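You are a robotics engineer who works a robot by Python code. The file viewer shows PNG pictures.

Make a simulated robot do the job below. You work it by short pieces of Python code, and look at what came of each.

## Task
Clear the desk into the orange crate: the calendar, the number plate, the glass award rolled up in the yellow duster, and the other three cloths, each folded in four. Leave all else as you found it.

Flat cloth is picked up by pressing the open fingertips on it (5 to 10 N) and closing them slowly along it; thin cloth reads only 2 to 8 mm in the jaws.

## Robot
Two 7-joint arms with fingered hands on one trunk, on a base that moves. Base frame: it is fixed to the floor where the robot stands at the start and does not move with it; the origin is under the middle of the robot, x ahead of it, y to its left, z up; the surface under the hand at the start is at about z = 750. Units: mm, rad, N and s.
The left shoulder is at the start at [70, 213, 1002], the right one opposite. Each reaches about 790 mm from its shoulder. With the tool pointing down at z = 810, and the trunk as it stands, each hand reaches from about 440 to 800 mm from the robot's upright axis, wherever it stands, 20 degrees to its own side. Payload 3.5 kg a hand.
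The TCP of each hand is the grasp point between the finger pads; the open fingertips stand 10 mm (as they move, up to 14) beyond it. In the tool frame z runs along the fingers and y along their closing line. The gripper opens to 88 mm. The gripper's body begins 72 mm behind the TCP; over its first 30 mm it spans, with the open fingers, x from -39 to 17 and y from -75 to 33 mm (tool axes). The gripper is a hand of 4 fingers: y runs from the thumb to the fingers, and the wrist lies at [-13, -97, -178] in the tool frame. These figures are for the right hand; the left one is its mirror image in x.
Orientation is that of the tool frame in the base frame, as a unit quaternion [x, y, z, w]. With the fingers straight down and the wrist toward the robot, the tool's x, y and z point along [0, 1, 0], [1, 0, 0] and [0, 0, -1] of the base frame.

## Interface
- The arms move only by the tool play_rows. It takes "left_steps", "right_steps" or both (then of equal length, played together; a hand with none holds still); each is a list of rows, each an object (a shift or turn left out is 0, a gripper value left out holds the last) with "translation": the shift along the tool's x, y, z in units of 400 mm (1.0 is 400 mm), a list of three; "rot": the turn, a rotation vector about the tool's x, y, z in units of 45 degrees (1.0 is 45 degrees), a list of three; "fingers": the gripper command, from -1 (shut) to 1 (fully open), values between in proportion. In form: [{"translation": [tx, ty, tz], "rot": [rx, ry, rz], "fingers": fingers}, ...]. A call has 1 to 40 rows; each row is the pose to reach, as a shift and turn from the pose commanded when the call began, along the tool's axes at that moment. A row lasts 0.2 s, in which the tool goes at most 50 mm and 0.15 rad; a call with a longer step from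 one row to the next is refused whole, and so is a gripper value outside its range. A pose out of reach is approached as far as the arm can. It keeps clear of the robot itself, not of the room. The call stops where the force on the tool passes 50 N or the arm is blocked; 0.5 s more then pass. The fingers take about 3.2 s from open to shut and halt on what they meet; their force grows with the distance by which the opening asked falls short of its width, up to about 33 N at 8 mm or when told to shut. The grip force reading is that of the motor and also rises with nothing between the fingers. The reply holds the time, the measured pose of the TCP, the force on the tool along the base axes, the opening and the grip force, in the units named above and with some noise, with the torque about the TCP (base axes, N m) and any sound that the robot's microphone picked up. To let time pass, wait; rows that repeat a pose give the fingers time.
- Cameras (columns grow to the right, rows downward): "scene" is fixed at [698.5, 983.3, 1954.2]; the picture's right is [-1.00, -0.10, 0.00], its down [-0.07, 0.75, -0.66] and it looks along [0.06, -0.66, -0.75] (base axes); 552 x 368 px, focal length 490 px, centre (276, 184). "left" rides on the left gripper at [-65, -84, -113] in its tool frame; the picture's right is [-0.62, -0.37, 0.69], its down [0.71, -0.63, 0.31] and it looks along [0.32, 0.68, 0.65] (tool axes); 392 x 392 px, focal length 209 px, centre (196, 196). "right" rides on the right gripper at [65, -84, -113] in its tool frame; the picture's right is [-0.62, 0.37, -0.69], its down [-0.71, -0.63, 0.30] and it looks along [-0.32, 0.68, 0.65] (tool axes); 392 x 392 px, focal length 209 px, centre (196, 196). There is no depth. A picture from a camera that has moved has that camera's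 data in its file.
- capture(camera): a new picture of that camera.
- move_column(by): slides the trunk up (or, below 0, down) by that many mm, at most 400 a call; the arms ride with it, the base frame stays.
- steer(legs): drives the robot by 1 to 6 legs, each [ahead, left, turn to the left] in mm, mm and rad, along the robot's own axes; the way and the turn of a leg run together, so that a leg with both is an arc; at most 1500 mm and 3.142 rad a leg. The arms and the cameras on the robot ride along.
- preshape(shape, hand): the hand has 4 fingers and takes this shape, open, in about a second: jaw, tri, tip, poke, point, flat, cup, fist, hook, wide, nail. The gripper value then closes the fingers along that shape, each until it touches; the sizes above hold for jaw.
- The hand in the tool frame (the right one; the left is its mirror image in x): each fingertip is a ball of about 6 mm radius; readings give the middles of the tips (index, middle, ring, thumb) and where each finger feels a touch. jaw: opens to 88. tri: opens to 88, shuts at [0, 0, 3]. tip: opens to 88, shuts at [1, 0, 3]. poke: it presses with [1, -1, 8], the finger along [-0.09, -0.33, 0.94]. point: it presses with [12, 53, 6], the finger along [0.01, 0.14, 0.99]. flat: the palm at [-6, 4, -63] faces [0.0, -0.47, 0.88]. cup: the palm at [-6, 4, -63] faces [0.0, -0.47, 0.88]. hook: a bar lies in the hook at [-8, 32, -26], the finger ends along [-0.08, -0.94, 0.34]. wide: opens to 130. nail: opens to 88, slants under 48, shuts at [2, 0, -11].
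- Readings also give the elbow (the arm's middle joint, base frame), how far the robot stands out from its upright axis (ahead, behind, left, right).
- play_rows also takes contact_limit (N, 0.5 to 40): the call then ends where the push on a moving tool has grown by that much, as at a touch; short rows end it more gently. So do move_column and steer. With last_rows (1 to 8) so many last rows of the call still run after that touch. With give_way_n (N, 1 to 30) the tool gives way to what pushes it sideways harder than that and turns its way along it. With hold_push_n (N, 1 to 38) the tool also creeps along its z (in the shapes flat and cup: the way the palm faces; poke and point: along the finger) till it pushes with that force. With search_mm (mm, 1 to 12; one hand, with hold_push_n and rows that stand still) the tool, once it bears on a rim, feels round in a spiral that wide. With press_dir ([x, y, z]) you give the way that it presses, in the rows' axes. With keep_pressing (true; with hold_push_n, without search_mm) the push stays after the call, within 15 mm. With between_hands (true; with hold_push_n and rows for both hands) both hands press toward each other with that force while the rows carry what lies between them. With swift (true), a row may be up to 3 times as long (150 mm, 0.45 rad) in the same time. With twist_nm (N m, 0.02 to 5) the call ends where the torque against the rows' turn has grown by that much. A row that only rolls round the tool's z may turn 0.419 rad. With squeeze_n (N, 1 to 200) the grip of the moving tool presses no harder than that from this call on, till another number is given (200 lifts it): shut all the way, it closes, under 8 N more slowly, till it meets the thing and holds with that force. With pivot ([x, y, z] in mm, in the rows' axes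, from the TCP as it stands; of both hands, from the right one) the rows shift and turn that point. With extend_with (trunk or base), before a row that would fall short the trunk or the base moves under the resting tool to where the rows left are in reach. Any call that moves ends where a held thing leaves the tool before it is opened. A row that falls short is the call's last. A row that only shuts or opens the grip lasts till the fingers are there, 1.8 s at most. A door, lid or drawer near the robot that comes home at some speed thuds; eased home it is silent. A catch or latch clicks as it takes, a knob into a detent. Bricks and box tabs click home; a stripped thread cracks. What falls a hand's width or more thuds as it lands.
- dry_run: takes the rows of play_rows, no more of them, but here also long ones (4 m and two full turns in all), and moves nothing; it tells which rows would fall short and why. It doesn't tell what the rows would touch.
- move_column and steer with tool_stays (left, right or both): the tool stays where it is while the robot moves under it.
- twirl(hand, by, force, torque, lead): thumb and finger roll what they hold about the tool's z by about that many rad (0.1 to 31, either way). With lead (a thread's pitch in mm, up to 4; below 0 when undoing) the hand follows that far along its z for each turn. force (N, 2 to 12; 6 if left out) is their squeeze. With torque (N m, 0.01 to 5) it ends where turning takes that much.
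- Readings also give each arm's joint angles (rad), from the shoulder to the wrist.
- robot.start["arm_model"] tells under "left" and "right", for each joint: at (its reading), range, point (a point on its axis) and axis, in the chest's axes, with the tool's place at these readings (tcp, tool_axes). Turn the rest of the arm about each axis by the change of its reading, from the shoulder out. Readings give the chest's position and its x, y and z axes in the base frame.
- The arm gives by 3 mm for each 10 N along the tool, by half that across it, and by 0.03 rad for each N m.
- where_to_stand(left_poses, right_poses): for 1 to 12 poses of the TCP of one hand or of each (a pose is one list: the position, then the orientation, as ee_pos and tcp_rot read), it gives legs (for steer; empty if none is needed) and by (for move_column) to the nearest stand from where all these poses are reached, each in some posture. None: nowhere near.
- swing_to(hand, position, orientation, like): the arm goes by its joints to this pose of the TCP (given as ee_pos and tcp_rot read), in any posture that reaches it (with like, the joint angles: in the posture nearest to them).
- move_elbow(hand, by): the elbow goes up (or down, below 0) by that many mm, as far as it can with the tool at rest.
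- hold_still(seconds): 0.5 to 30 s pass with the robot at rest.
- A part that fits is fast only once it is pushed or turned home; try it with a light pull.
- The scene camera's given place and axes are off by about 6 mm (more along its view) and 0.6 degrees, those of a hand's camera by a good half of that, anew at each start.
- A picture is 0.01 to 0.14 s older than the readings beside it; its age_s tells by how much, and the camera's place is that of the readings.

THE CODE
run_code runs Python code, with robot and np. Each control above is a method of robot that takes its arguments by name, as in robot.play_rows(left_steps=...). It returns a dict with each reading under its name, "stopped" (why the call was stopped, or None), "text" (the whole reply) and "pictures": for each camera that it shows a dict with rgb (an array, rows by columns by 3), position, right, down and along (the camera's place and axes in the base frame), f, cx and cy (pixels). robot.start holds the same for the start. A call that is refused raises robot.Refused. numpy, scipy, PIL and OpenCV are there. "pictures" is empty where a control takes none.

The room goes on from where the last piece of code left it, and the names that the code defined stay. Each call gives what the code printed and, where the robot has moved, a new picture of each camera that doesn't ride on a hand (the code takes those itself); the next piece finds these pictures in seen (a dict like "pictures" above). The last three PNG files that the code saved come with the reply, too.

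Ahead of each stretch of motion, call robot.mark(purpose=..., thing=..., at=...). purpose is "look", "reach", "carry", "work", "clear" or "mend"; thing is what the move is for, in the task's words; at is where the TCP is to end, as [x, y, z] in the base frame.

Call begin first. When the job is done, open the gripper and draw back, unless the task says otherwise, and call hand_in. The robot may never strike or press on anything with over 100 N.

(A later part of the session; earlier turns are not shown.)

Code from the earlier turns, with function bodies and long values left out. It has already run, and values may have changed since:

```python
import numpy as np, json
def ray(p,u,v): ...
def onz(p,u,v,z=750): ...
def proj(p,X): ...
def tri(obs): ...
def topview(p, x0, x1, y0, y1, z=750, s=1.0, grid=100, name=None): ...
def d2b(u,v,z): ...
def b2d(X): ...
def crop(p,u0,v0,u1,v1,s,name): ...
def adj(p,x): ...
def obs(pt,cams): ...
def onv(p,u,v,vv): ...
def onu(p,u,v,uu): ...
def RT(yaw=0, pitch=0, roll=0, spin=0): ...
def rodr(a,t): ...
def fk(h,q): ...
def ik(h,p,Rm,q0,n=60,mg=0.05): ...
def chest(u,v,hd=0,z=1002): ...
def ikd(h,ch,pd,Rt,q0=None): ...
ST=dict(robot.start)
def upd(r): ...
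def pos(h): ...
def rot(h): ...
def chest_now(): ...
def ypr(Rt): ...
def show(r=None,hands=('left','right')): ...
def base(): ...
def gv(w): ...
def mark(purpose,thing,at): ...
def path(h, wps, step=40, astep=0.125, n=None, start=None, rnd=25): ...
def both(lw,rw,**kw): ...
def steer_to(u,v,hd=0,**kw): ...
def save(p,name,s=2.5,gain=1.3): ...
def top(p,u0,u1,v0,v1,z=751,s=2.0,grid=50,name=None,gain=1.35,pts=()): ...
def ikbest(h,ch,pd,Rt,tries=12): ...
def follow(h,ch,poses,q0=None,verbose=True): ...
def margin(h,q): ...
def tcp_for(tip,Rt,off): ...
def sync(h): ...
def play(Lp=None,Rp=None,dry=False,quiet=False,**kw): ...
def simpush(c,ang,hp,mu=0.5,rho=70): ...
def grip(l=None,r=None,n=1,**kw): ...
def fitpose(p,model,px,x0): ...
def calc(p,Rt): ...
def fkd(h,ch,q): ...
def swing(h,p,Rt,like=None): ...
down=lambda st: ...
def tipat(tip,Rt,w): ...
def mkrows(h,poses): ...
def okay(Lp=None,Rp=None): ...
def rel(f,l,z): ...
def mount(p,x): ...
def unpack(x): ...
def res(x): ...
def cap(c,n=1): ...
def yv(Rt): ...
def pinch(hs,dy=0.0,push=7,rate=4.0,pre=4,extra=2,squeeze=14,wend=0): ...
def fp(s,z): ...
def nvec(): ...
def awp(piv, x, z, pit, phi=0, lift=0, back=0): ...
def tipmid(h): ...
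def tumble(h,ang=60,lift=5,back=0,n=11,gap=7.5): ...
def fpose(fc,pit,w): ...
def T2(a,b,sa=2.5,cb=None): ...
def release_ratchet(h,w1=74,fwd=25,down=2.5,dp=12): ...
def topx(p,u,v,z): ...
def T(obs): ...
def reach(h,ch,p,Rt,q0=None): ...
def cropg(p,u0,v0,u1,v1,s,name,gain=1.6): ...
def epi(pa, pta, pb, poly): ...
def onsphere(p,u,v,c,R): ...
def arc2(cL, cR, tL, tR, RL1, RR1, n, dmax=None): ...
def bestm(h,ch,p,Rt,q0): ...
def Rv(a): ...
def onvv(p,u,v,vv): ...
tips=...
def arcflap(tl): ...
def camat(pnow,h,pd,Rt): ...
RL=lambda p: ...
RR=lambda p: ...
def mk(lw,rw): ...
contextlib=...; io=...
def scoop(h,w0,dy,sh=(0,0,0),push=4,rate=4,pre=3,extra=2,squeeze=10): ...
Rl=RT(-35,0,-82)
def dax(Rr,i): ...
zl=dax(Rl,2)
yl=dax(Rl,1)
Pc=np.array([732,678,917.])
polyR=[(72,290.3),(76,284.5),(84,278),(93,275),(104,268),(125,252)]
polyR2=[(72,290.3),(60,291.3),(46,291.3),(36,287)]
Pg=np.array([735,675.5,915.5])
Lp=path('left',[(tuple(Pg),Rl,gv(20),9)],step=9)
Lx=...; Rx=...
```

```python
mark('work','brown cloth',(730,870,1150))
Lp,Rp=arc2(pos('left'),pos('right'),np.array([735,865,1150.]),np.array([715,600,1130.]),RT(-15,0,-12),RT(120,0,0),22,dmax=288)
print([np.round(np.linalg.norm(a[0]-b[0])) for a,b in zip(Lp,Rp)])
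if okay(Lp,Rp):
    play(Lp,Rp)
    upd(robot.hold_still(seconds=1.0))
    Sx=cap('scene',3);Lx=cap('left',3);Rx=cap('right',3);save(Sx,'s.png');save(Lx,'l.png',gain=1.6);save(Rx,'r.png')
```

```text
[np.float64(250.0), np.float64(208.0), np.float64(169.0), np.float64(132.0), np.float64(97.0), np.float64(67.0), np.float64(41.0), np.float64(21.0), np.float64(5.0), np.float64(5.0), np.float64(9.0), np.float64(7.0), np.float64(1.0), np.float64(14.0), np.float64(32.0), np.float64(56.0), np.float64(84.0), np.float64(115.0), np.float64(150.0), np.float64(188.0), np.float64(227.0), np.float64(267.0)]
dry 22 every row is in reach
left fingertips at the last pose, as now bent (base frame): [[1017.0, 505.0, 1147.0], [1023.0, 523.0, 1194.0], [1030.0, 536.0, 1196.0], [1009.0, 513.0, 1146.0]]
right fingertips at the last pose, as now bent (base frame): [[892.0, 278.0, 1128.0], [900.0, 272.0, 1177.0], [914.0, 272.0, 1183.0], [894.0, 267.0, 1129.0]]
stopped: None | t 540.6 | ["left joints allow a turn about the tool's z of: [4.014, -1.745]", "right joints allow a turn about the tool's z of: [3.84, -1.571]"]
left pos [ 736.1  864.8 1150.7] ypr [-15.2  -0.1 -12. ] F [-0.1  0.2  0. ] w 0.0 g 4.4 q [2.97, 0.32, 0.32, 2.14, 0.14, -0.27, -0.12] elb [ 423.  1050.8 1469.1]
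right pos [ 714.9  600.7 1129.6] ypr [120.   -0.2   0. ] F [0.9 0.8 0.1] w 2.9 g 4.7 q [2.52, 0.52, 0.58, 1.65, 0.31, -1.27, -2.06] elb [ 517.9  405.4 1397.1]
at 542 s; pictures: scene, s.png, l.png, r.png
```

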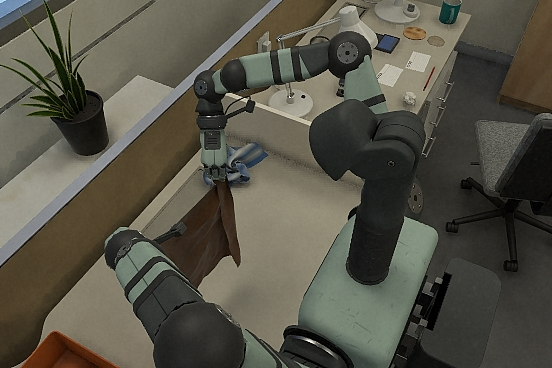

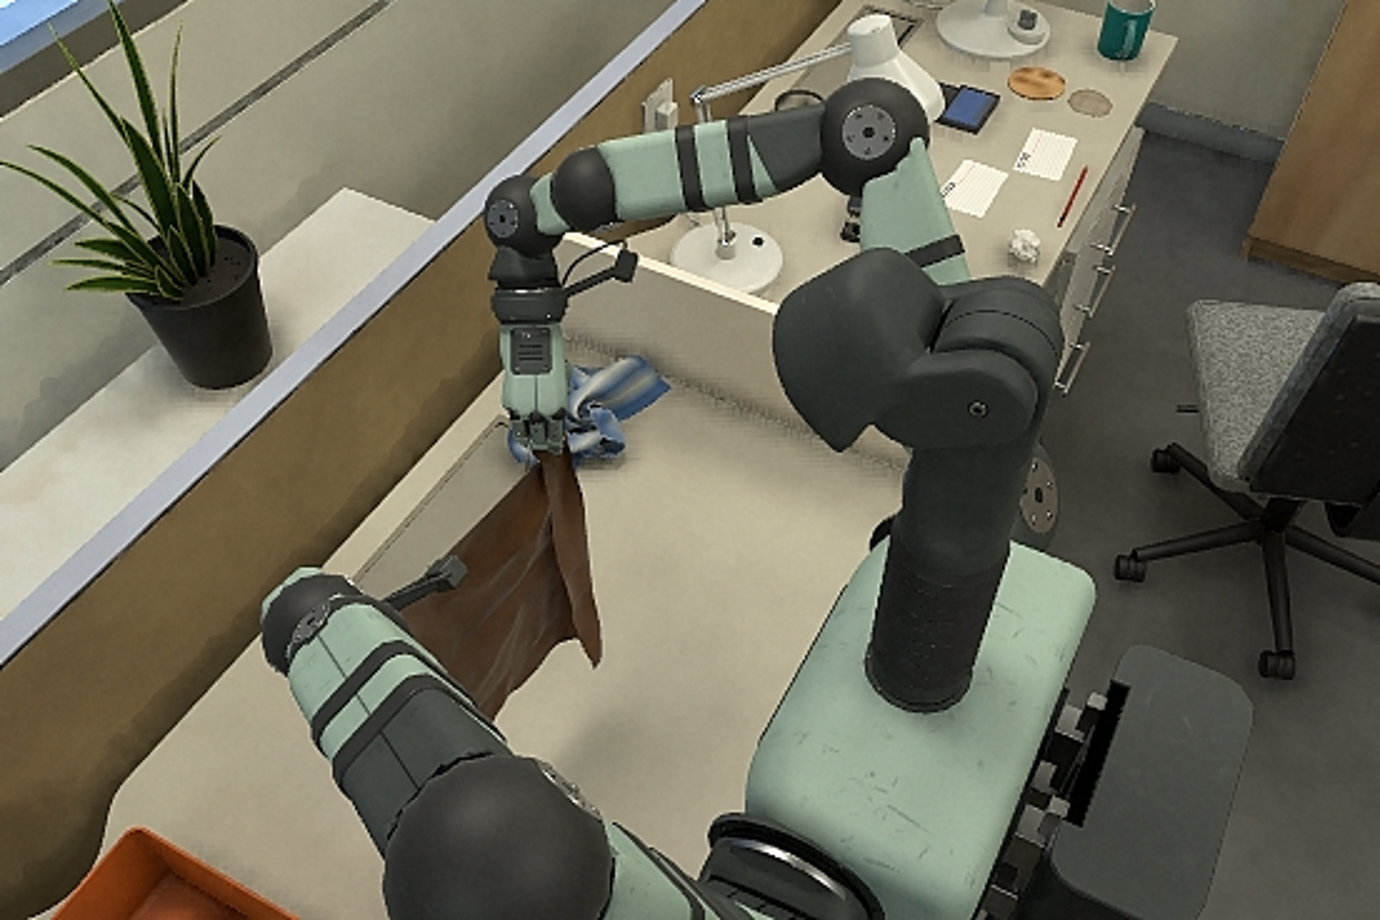

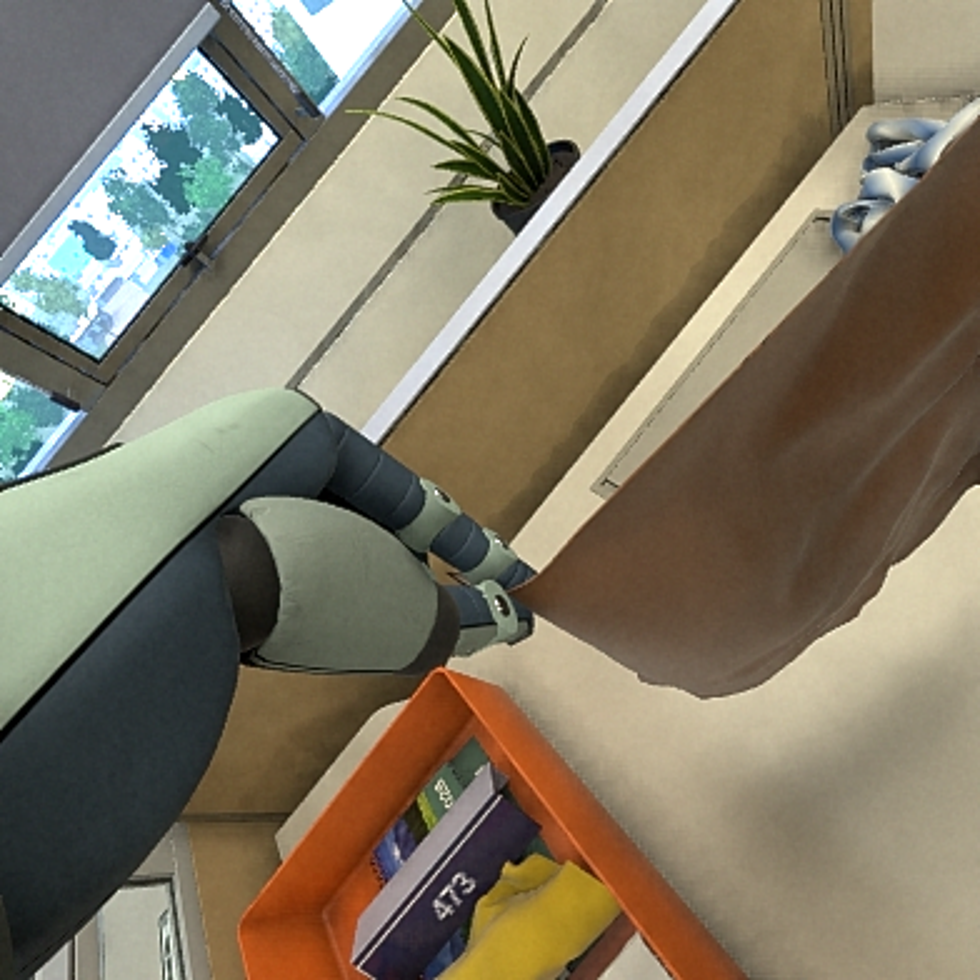

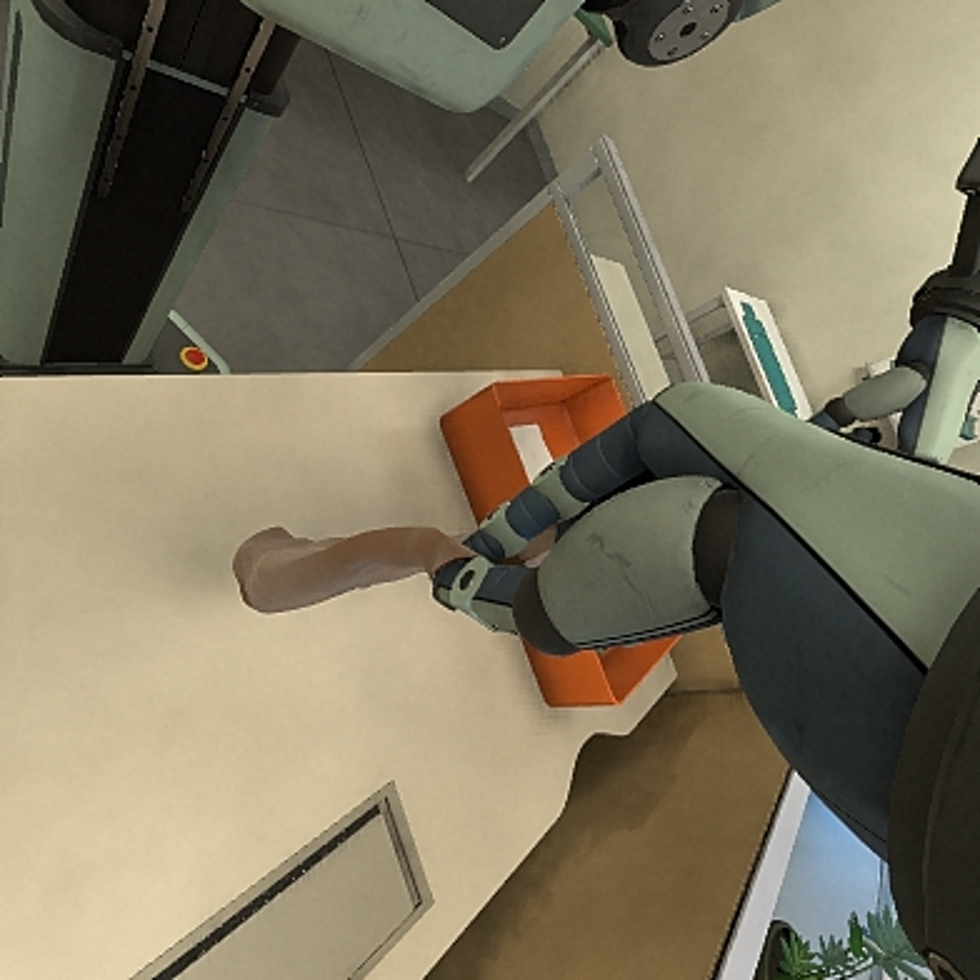

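```python
for a,b in zip(Lp,Rp): print(np.round(a[0]),np.round(b[0]))
print(ST['text'])
import dis
dis.dis(arc2)
```

```text
(w)

   7            LOAD_FAST                8 (Slerp)
                PUSH_NULL
                LOAD_CONST               1 (0)
                LOAD_CONST               4 (1)
                BUILD_LIST               2
                LOAD_FAST                9 (Ro)
                LOAD_ATTR               21 (concatenate + NULL|self)
                LOAD_GLOBAL             23 (rot + NULL)
                LOAD_CONST               5 ('left')
                CALL                     1
                LOAD_FAST                4 (RL1)
                BUILD_LIST               2
                CALL                     1
                CALL                     2
                STORE_FAST              16 (sl)
                LOAD_FAST                8 (Slerp)
                PUSH_NULL
                LOAD_CONST               1 (0)
                LOAD_CONST               4 (1)
                BUILD_LIST               2
                LOAD_FAST                9 (Ro)
                LOAD_ATTR               21 (concatenate + NULL|self)
                LOAD_GLOBAL             23 (rot + NULL)
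                LOAD_CONST               6 ('right')
                CALL                     1
                LOAD_FAST                5 (RR1)
                BUILD_LIST               2
                CALL                     1
                CALL                     2
                STORE_FAST              17 (sr)

   8            BUILD_LIST               0
                STORE_FAST              18 (Lp)
                BUILD_LIST               0
                STORE_FAST              19 (Rp)

   9            LOAD_GLOBAL             25 (range + NULL)
                LOAD_CONST               4 (1)
                LOAD_FAST                6 (n)
                LOAD_CONST               4 (1)
                BINARY_OP                0 (+)
                CALL                     2
                GET_ITER
        L5:     EXTENDED_ARG             1
                FOR_ITER               264 (to L9)
                STORE_FAST              20 (i)

  10            LOAD_FAST               20 (i)
                LOAD_FAST                6 (n)
                BINARY_OP               11 (/)
                STORE_FAST              21 (t)
                LOAD_FAST_LOAD_FAST      1 (cL, cR)
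                BINARY_OP                0 (+)
                LOAD_CONST               7 (2)
                BINARY_OP               11 (/)
                LOAD_CONST               4 (1)
                LOAD_FAST               21 (t)
                BINARY_OP               10 (-)
                BINARY_OP                5 (*)
                LOAD_FAST_LOAD_FAST     35 (tL, tR)
                BINARY_OP                0 (+)
                LOAD_CONST               7 (2)
                BINARY_OP               11 (/)
                LOAD_FAST               21 (t)
                BINARY_OP                5 (*)
                BINARY_OP                0 (+)
                STORE_FAST              22 (m)

  11            LOAD_FAST               15 (w)
                LOAD_CONST               8 (0.001)
                COMPARE_OP             148 (bool(>))
                POP_JUMP_IF_FALSE       86 (to L6)
                LOAD_GLOBAL              6 (np)
                LOAD_ATTR               27 (sin + NULL|self)
                LOAD_CONST               4 (1)
                LOAD_FAST               21 (t)
                BINARY_OP               10 (-)
                LOAD_FAST               15 (w)
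                BINARY_OP                5 (*)
                CALL                     1
                LOAD_FAST               11 (d0)
                BINARY_OP                5 (*)
                LOAD_FAST               13 (n0)
                BINARY_OP               11 (/)
                LOAD_GLOBAL              6 (np)
                LOAD_ATTR               27 (sin + NULL|self)
                LOAD_FAST               21 (t)
                LOAD_FAST               15 (w)
                BINARY_OP                5 (*)
                CALL                     1
                LOAD_FAST               12 (d1)
                BINARY_OP                5 (*)
                LOAD_FAST               14 (n1)
                BINARY_OP               11 (/)
                BINARY_OP                0 (+)
                LOAD_GLOBAL              6 (np)
                LOAD_ATTR               27 (sin + NULL|self)
                LOAD_FAST               15 (w)
                CALL                     1
                BINARY_OP               11 (/)
                JUMP_FORWARD             3 (to L7)
        L6:     LOAD_FAST_LOAD_FAST    206 (d1, n1)
                BINARY_OP               11 (/)
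        L7:     STORE_FAST              23 (e)

  12            LOAD_FAST               13 (n0)
                LOAD_CONST               4 (1)
                LOAD_FAST               21 (t)
                BINARY_OP               10 (-)
                BINARY_OP                5 (*)
                LOAD_FAST               14 (n1)
                LOAD_FAST               21 (t)
                BINARY_OP                5 (*)
                BINARY_OP                0 (+)
                LOAD_FAST                7 (dmax)
                COPY                     1
                TO_BOOL
                POP_JUMP_IF_TRUE         2 (to L8)
                POP_TOP
                LOAD_CONST               1 (0)
        L8:     LOAD_GLOBAL              6 (np)
                LOAD_ATTR               27 (sin + NULL|self)
                LOAD_GLOBAL              6 (np)
                LOAD_ATTR               28 (pi)
                LOAD_FAST               21 (t)
                BINARY_OP                5 (*)
                CALL                     1
                BINARY_OP                5 (*)
                BINARY_OP               10 (-)
                STORE_FAST              24 (dd)

  13            LOAD_FAST               18 (Lp)
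                LOAD_ATTR               31 (append + NULL|self)
                LOAD_FAST               22 (m)
                LOAD_FAST               23 (e)
                LOAD_FAST               24 (dd)
                BINARY_OP                5 (*)
                LOAD_CONST               7 (2)
                BINARY_OP               11 (/)
                BINARY_OP                0 (+)
                LOAD_FAST               16 (sl)
                PUSH_NULL
                LOAD_FAST               21 (t)
                CALL                     1
                LOAD_CONST               0 (None)
                BUILD_TUPLE              3
                CALL                     1
                POP_TOP
                LOAD_FAST               19 (Rp)
                LOAD_ATTR               31 (append + NULL|self)
                LOAD_FAST               22 (m)
                LOAD_FAST               23 (e)
                LOAD_FAST               24 (dd)
                BINARY_OP                5 (*)
                LOAD_CONST               7 (2)
                BINARY_OP               11 (/)
                BINARY_OP               10 (-)
                LOAD_FAST               17 (sr)
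                PUSH_NULL
                LOAD_FAST               21 (t)
                CALL                     1
                LOAD_CONST               0 (None)
                BUILD_TUPLE              3
                CALL                     1
                POP_TOP
                EXTENDED_ARG             1
                JUMP_BACKWARD          267 (to L5)

   9    L9:     END_FOR
                POP_TOP

  14            LOAD_FAST               18 (Lp)
                LOAD_FAST               19 (Rp)
                BUILD_TUPLE              2
                RETURN_VALUE

  --   L10:     SWAP                     2
                POP_TOP

   5            SWAP                     2
                STORE_FAST              10 (x)
                RERAISE                  0
ExceptionTable:
  L1 to L4 -> L10 [2]
at 542 s; pictures: none, as the robot has not moved
```

```python
print(ST['text'][:900])
_okay0=okay
def okay(Lp=None,Rp=None,dmin=110):
    n=len(Lp or Rp)
    A=[np.array(x[0],float) for x in Lp] if Lp else [pos('left')]*n
    B=[np.array(x[0],float) for x in Rp] if Rp else [pos('right')]*n
    d=[np.linalg.norm(a-b) for a,b in zip(A,B)]
    print('TCP spacing %.0f..%.0f'%(min(d),max(d)))
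    if min(d)<dmin: print('TOO NEAR'); return False
    b=io.StringIO()
    with contextlib.redirect_stdout(b): ok=_okay0(Lp,Rp)
    print(b.getvalue().split('\n')[0][:260])
    return ok
cropg(Sx,150,160,260,300,7,'s.png',2.2);cropg(Rx,85,190,235,270,8,'r.png',1.6);cropg(Lx,160,200,260,290,9,'l.png',1.8)
print(tips('left'),tips('right'))
```

```text
t: 541.6
left_ee_pos: [1015.3, 508.0, 1150.7]
left_tcp_rot: [0.895, 0.435, -0.094, 0.044]
left_force: [0.0, 0.3, 0.1]
left_mean force: [-0.06, 0.28, 0.0]
left_moment: [-0.02, -0.01, -0.01]
left_gripper_width: 0.0
left_grasp_force: 4.5
left_shape: tip
left_fingertips: [[-1.3, 1.5, 3.0], [6.3, -2.1, -47.6], [21.6, -4.2, -53.6], [6.9, -3.1, 1.7]]
left_joint angles: [2.967, 0.325, 0.321, 2.143, 0.136, -0.269, -0.117]
left_elbow: [800.0, 802.0, 1469.1]
right_ee_pos: [892.7, 273.1, 1129.5]
right_tcp_rot: [-0.061, 0.998, -0.001, 0.0]
right_force: [1.0, 0.3, 0.0]
right_mean force: [1.0, 0.38, -0.01]
right_moment: [-0.03, 0.09, 0.05]
right_gripper_width: 2.9
right_grasp_force: 4.6
right_shape: tip
right_fingertips: [[1.8, 4.4, 3.2], [-6.7, -3.1, -47.8], [-21.1, -5.2, -53.4], [1.0, -5.8, 2.6]]
right_joint angles: [2.522, 0.524, 0.578, 1.649, 0.312, -1.272, -2.065]
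right_elbow: [635.1, 171.1, 1395.
[[ 737.   862.1 1148. ]
 [ 738.4  880.3 1196. ]
 [ 740.6  896.5 1198.7]
 [ 734.8  871.3 1147.6]] [[ 711.3  603.1 1126.3]
 [ 722.3  600.9 1177.3]
 [ 735.9  606.3 1182.9]
 [ 717.1  594.7 1126.9]]
at 542 s; pictures: s.png, r.png, l.png
```

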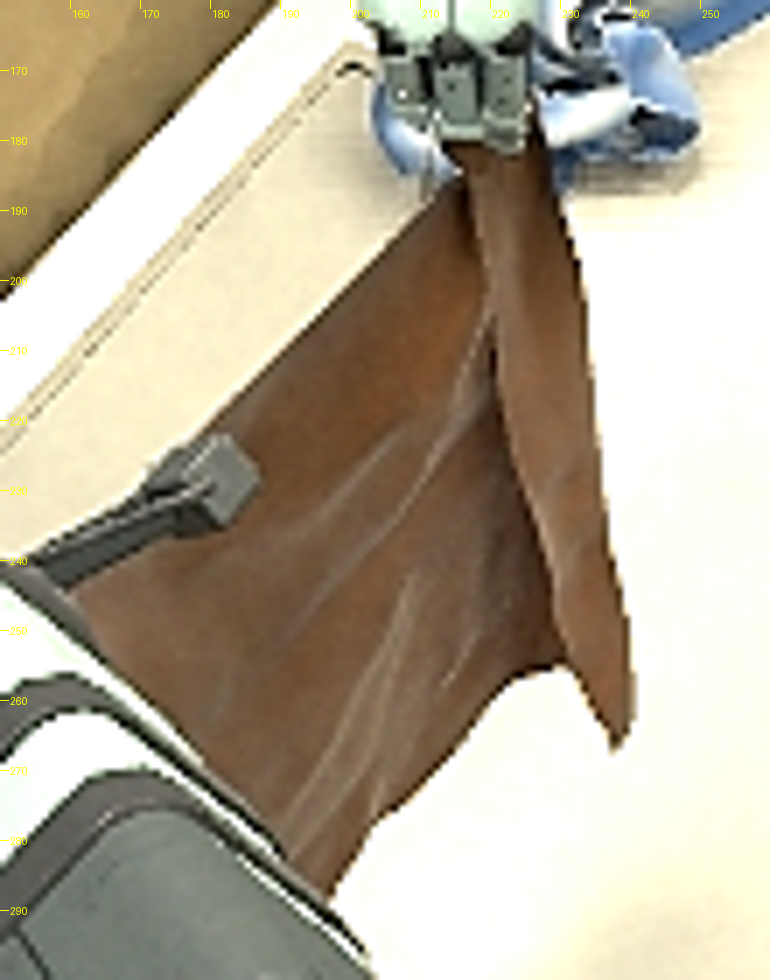

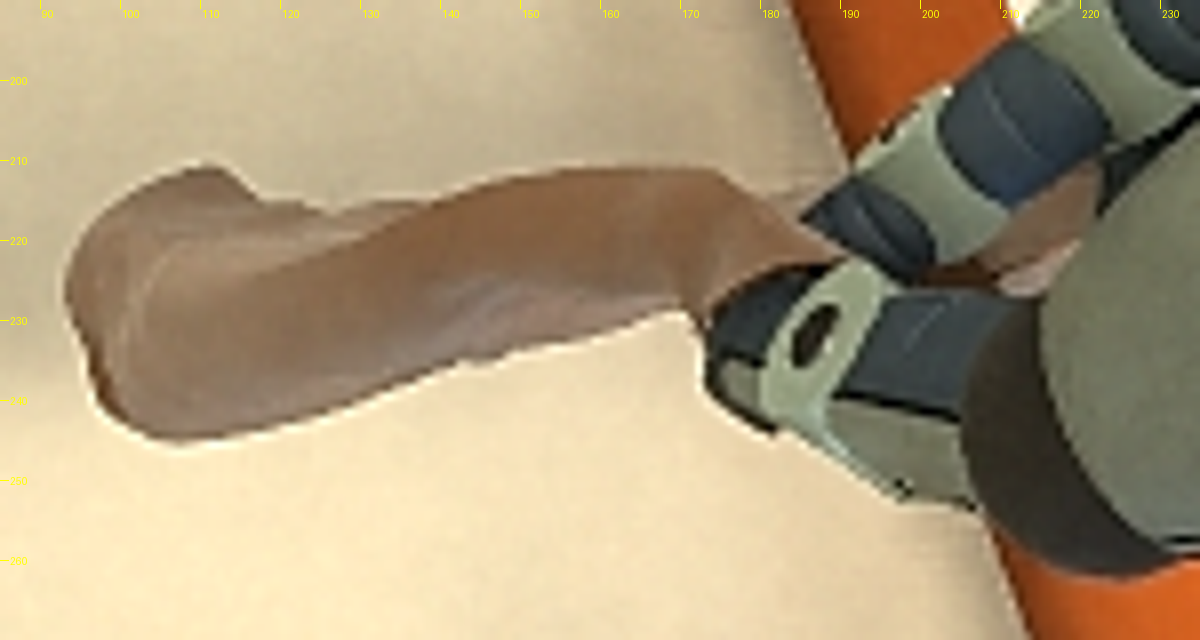

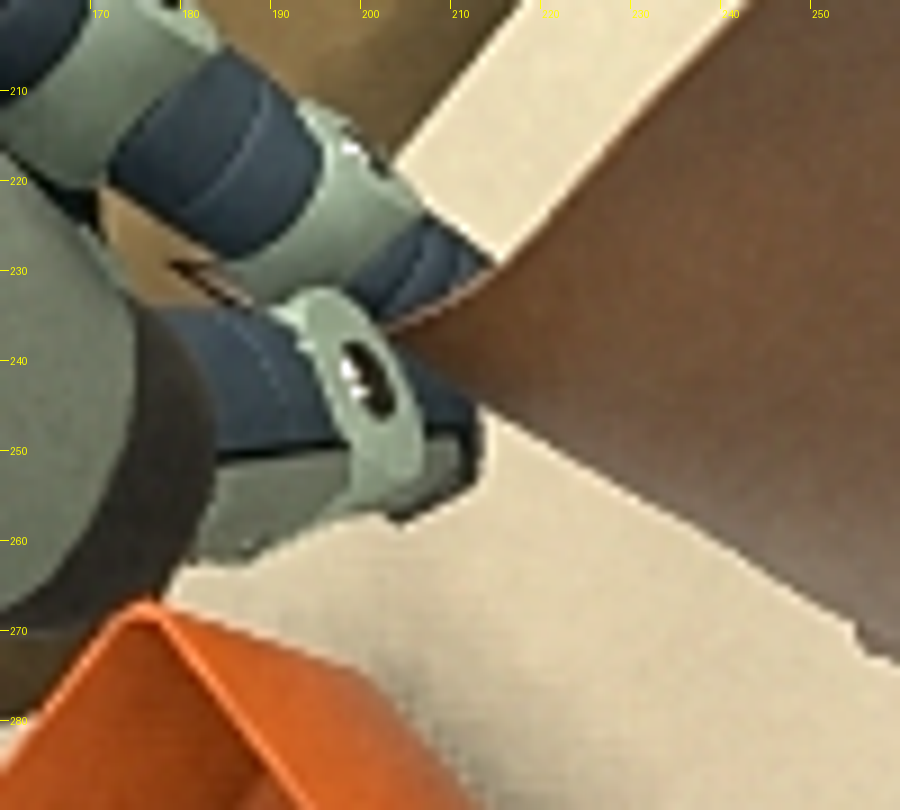

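```python
mark('mend','brown cloth',(730,715,932))
Lp,Rp=arc2(pos('left'),pos('right'),np.array([735,800,1197.]),np.array([730,715,936.]),RT(0,0,28),RT(95,45,0),18,dmax=5)
if okay(Lp,Rp,dmin=230):
    play(Lp,Rp)
    upd(robot.hold_still(seconds=0.6))
    Sx=cap('scene',3);Lx=cap('left',3);Rx=cap('right',3);save(Sx,'s.png');save(Lx,'l.png',gain=1.6);save(Rx,'r.png')
```

```text
TCP spacing 264..275
dry 18 every row is in reach
stopped: None | t 546.4 | ["left joints allow a turn about the tool's z of: [2.618, -0.175]", "right joints allow a turn about the tool's z of: [5.76, -2.094]"]
left pos [ 735.4  799.8 1196.4] ypr [ 0.1 -0.  28. ] F [-0.1 -0.1 -1.6] w 0.0 g 4.3 q [2.84, -0.21, 0.89, 1.72, 1.13, -0.54, -0.14] elb [ 446.5  880.4 1462.2]
right pos [731.  715.4 936.2] ypr [94.8 45.4  0. ] F [1.1 0.8 1.7] w 1.3 g 4.6 q [1.43, 0.75, 1.04, 1.55, -0.33, -0.82, -1.86] elb [ 573.4  356.3 1148.1]
at 547 s; pictures: scene, s.png, l.png, r.png
```

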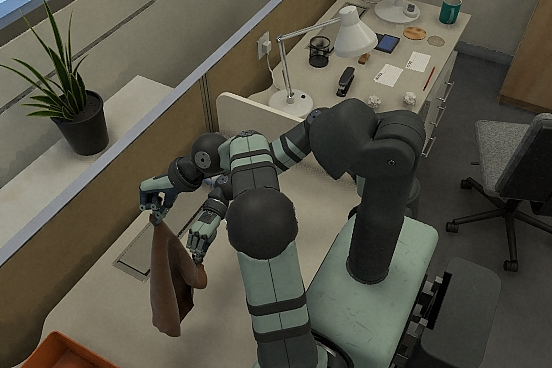

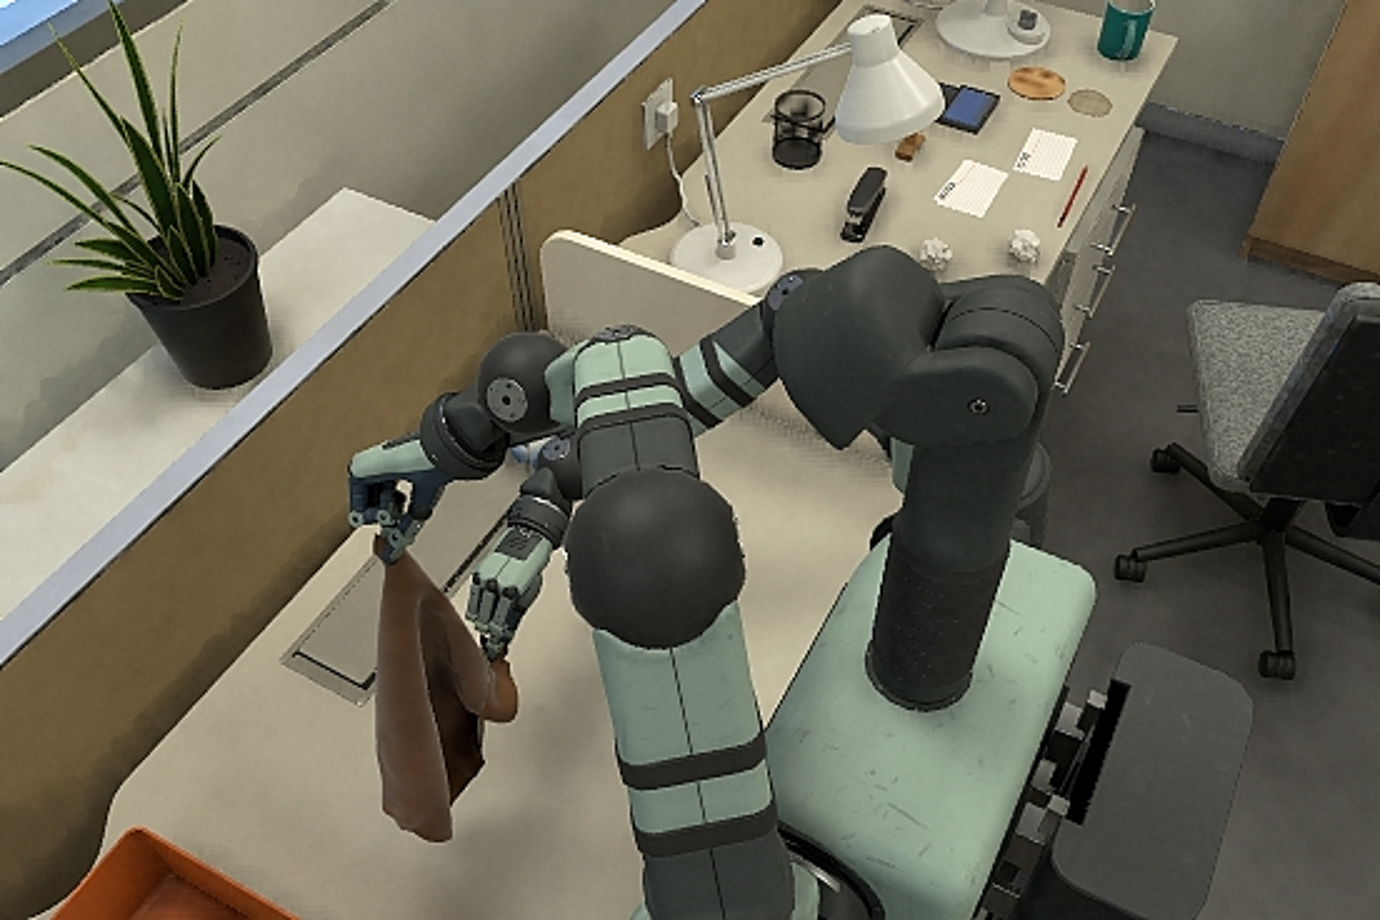

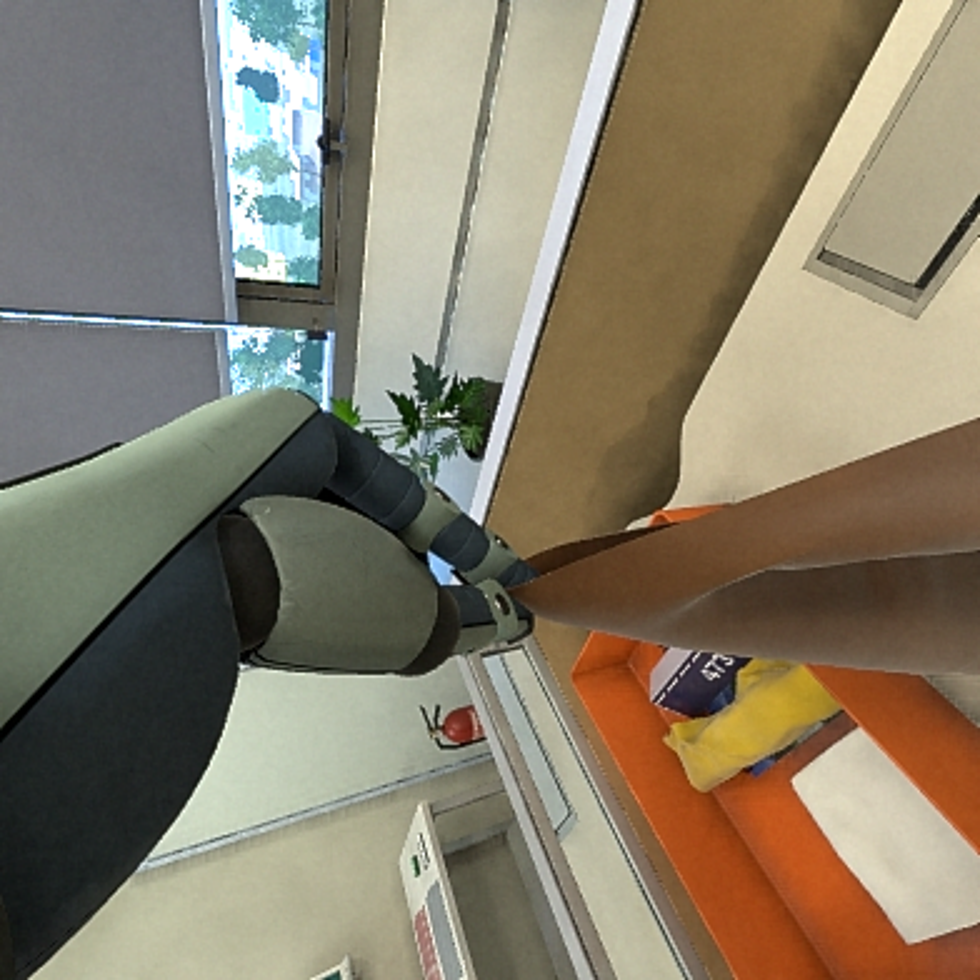

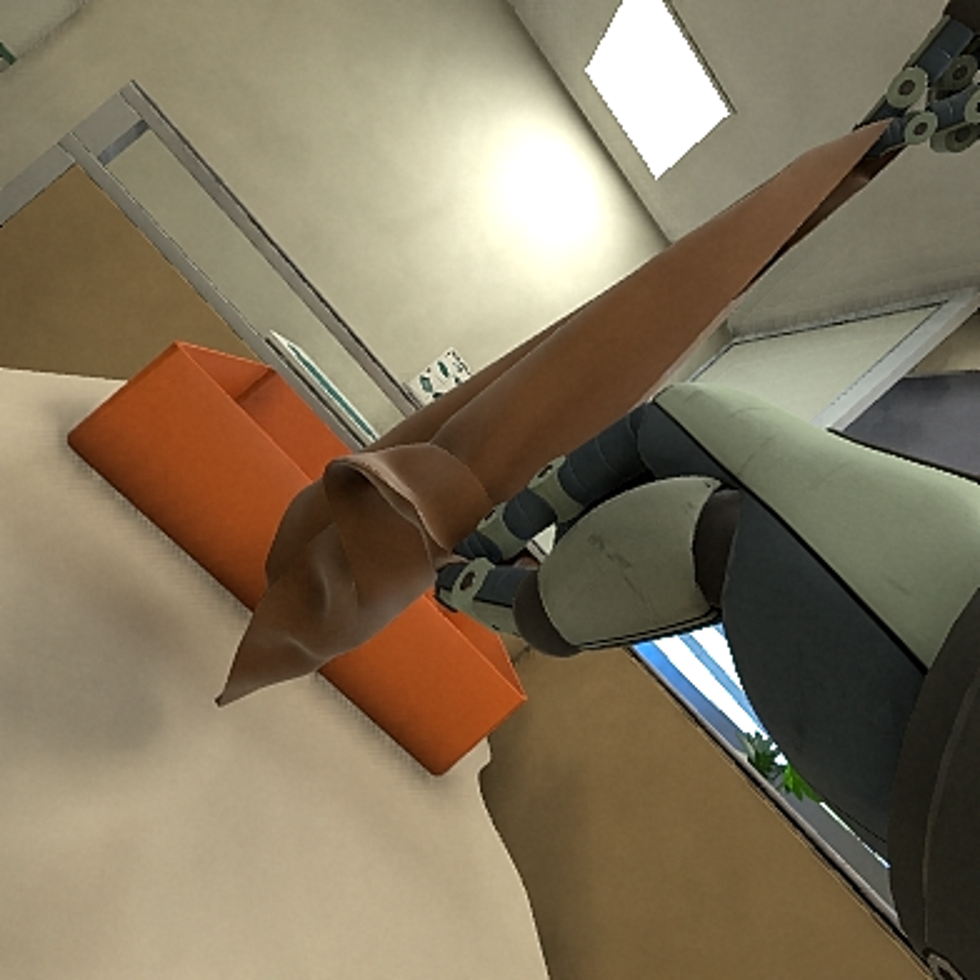

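```python
mark('mend','brown cloth',(730,630,925))
grip(r=gv(26),n=3)
Rp=path('right',[((731,685,955),RT(90,45,0),gv(26),15),((730,630,925),RT(0,0,80),gv(22))],step=25)
if okay(None,Rp,dmin=200):
    play(None,Rp)
    upd(robot.hold_still(seconds=1.0))
    Sx=cap('scene',3);Lx=cap('left',3);Rx=cap('right',3);save(Sx,'s.png');save(Lx,'l.png',gain=1.6);save(Rx,'r.png')
```

```text
stopped: None | t 548.5 | ["right joints allow a turn about the tool's z of: [5.76, -2.094]"]
right pos [730.8 715.4 935.9] ypr [94.8 45.4  0. ] F [1.2 0.6 0.6] w 28.1 g 0.1 q [1.43, 0.75, 1.04, 1.55, -0.33, -0.82, -1.86] elb [ 573.4  356.3 1148.1]
[[0.1, 18.9, 2.4], [-7.3, -2.4, -40.5], [-21.4, -6.6, -47.1], [-0.7, -19.6, 1.6]] None [-0.08, 0.05, 0.15]
TCP spacing 269..321
dry 18 every row is in reach
stopped: None | t 552.3 | ["right joints allow a turn about the tool's z of: [4.712, -1.396]"]
right pos [730.  629.7 925.2] ypr [ 0.1  0.1 80. ] F [1.3 0.9 1. ] w 23.1 g 0.0 q [1.0, 1.14, 1.28, 1.88, -0.47, -0.22, -0.61] elb [ 465.6  282.4 1109.1]
at 553 s; pictures: scene, s.png, l.png, r.png
```

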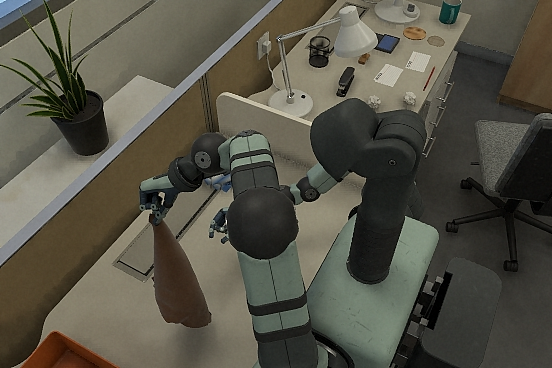

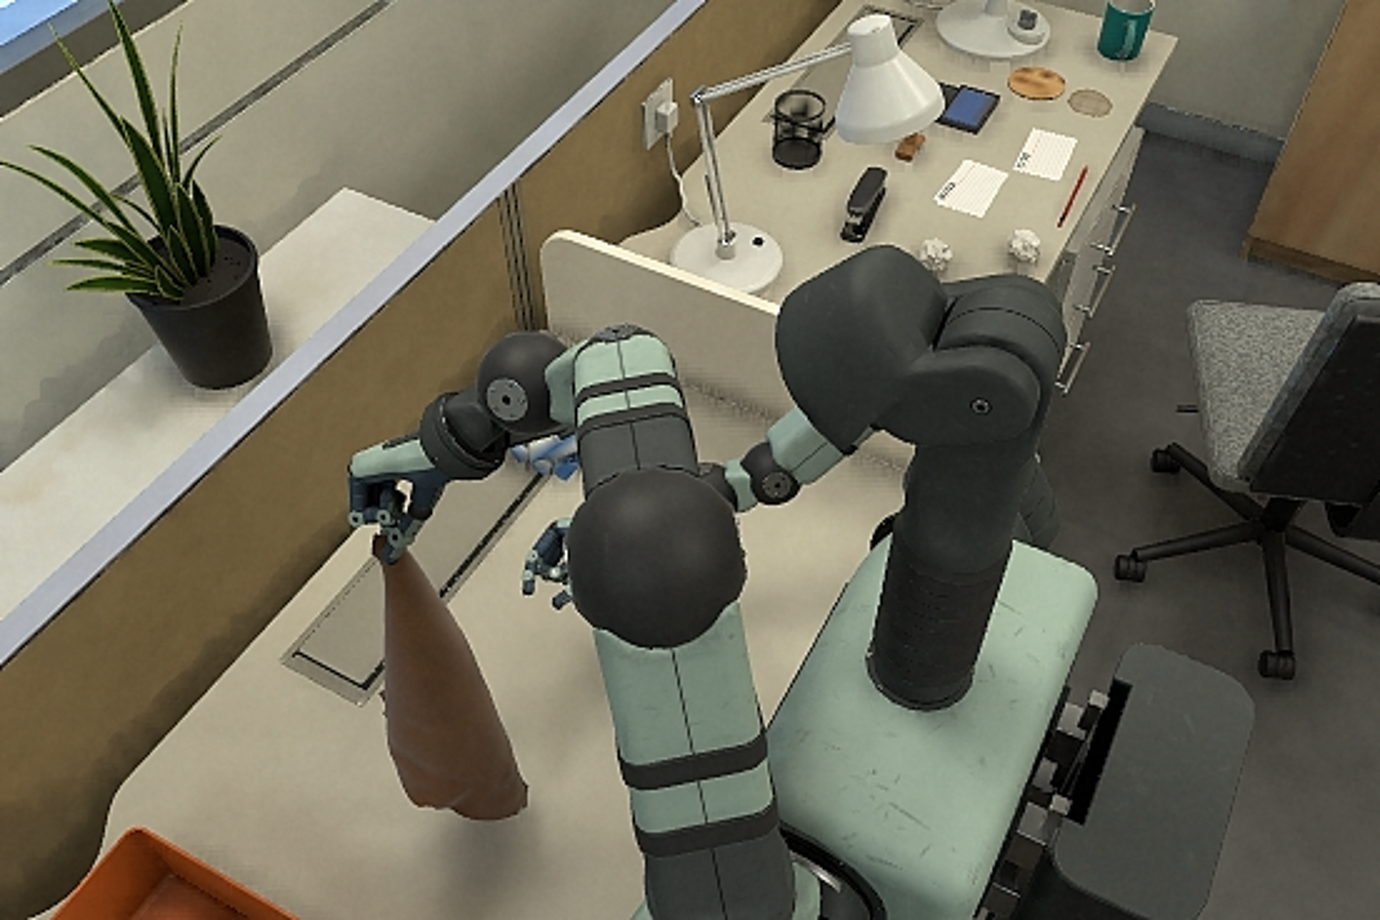

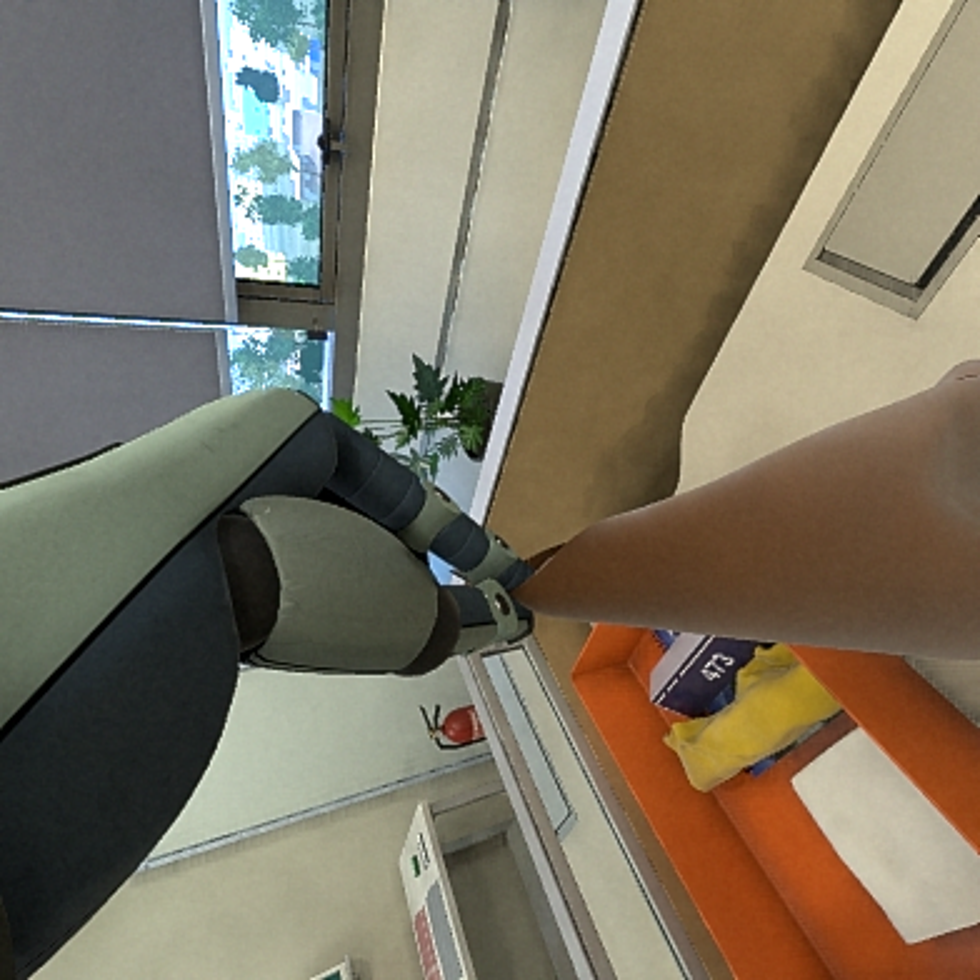

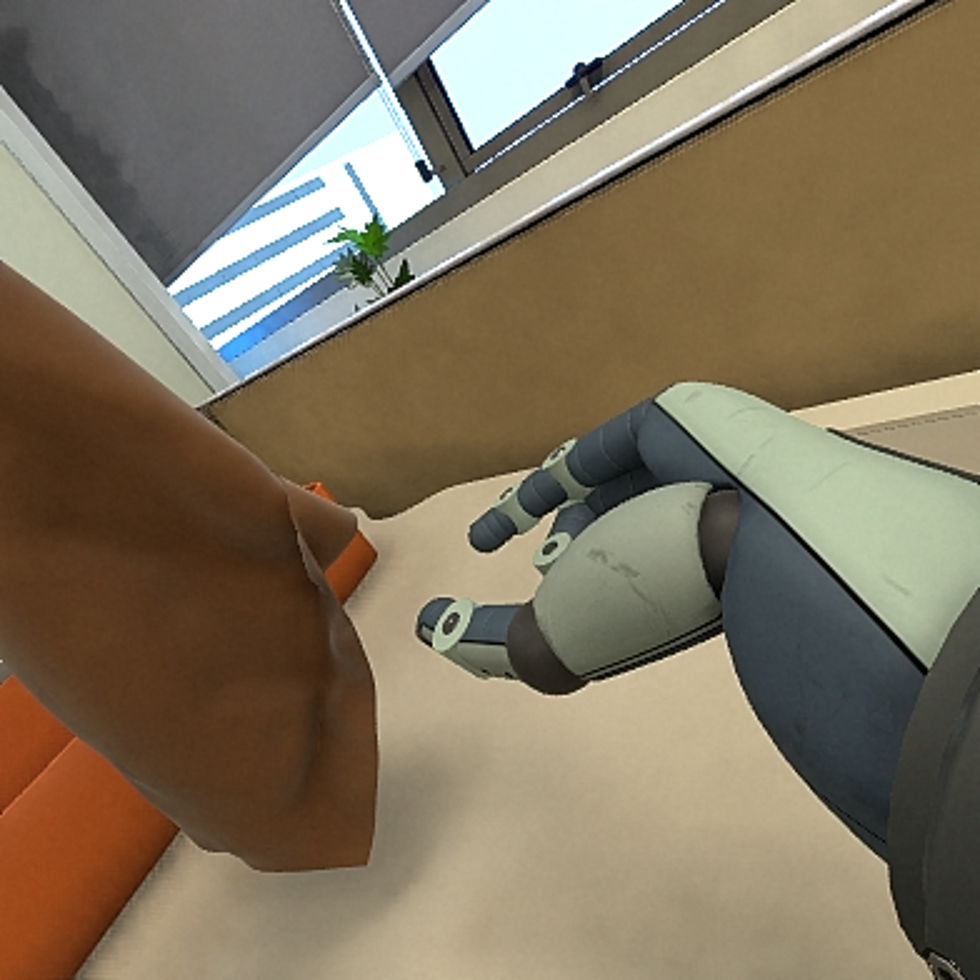

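```python
Sx=cap('scene',5);Lx=cap('left',5);Rx=cap('right',5)
cropg(Rx,70,160,190,360,5,'r.png',1.8);cropg(Sx,135,205,225,340,7,'s.png',2.2);cropg(Lx,192,120,392,280,5,'l.png',1.6)
T([(Rx,357/2.5,515/2.5),(Sx,382/2.5,695/2.5)])
T([(Rx,368/2.5,864/2.5),(Sx,527/2.5,787/2.5)])
print(onsphere(Rx,357/2.5,515/2.5,pos('left'),300))
print(onsphere(Rx,290/2.5,495/2.5,pos('left'),300))
```

```text
[820.7 791.1 894.6] [[-1.0, 2.9], [-1.0, -1.6]]
[680.6 766.6 780.3] [[-0.5, 2.3], [-0.8, -0.4]]
300 84 [689.4 596.5 980.9]
300 303 [807.5 765.6 907.5]
None
300 67 [677.2 587.2 993.2]
300 382 [834.2 850.2 917.9]
None
at 554 s; pictures: r.png, s.png, l.png
```

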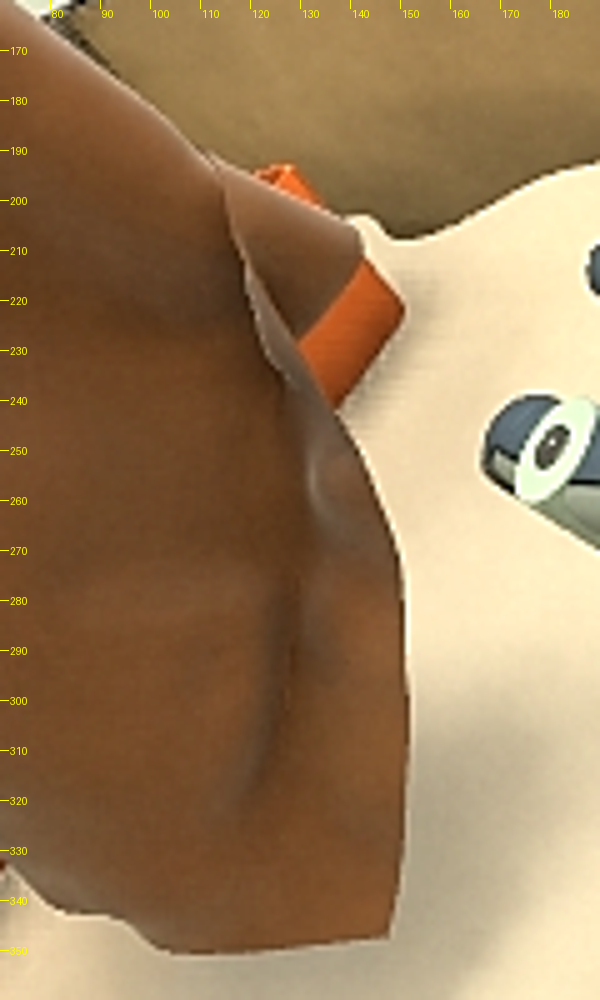

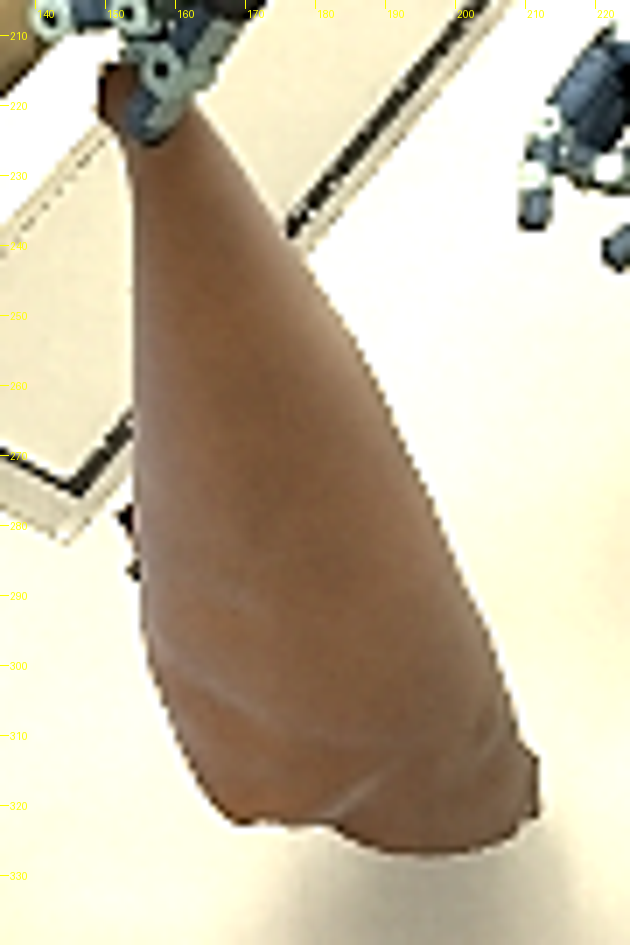

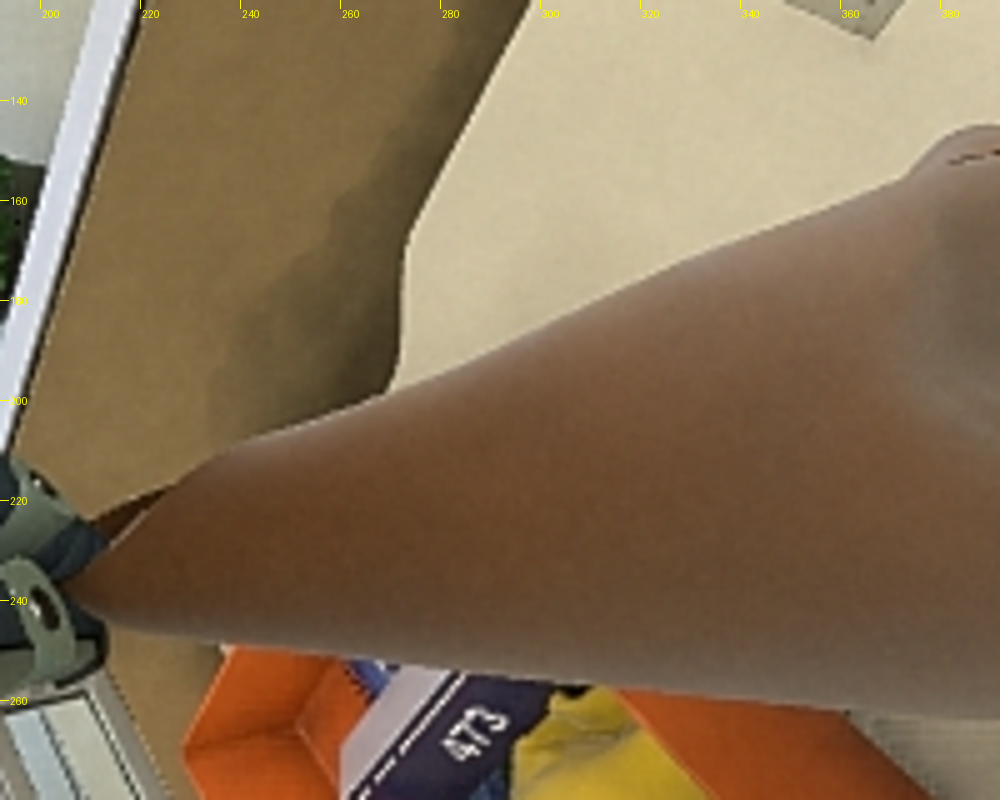

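```python
mark('work','brown cloth',(735,820,1200))
Lp=path('left',[((735,820,1200),RT(-100,0,22),None)],step=25,astep=0.11)
if okay(Lp,None):
    play(Lp,None)
    upd(robot.hold_still(seconds=1.5))
    Sx=cap('scene',3);Lx=cap('left',3);Rx=cap('right',3);save(Sx,'s.png');save(Lx,'l.png',gain=1.6);save(Rx,'r.png',gain=1.6)
```

```text
TCP spacing 321..334
dry 18 every row is in reach
stopped: None | t 558.2 | ["left joints allow a turn about the tool's z of: [1.92, -3.316]"]
left pos [ 734.7  820.8 1199.8] ypr [-100.    -0.1   22.1] F [-0.1  0.1  0.3] w 0.0 g 4.8 q [2.57, 0.68, 0.99, 1.88, 0.5, -0.69, -1.77] elb [ 491.2 1130.8 1394.2]
at 560 s; pictures: scene, s.png, l.png, r.png
```

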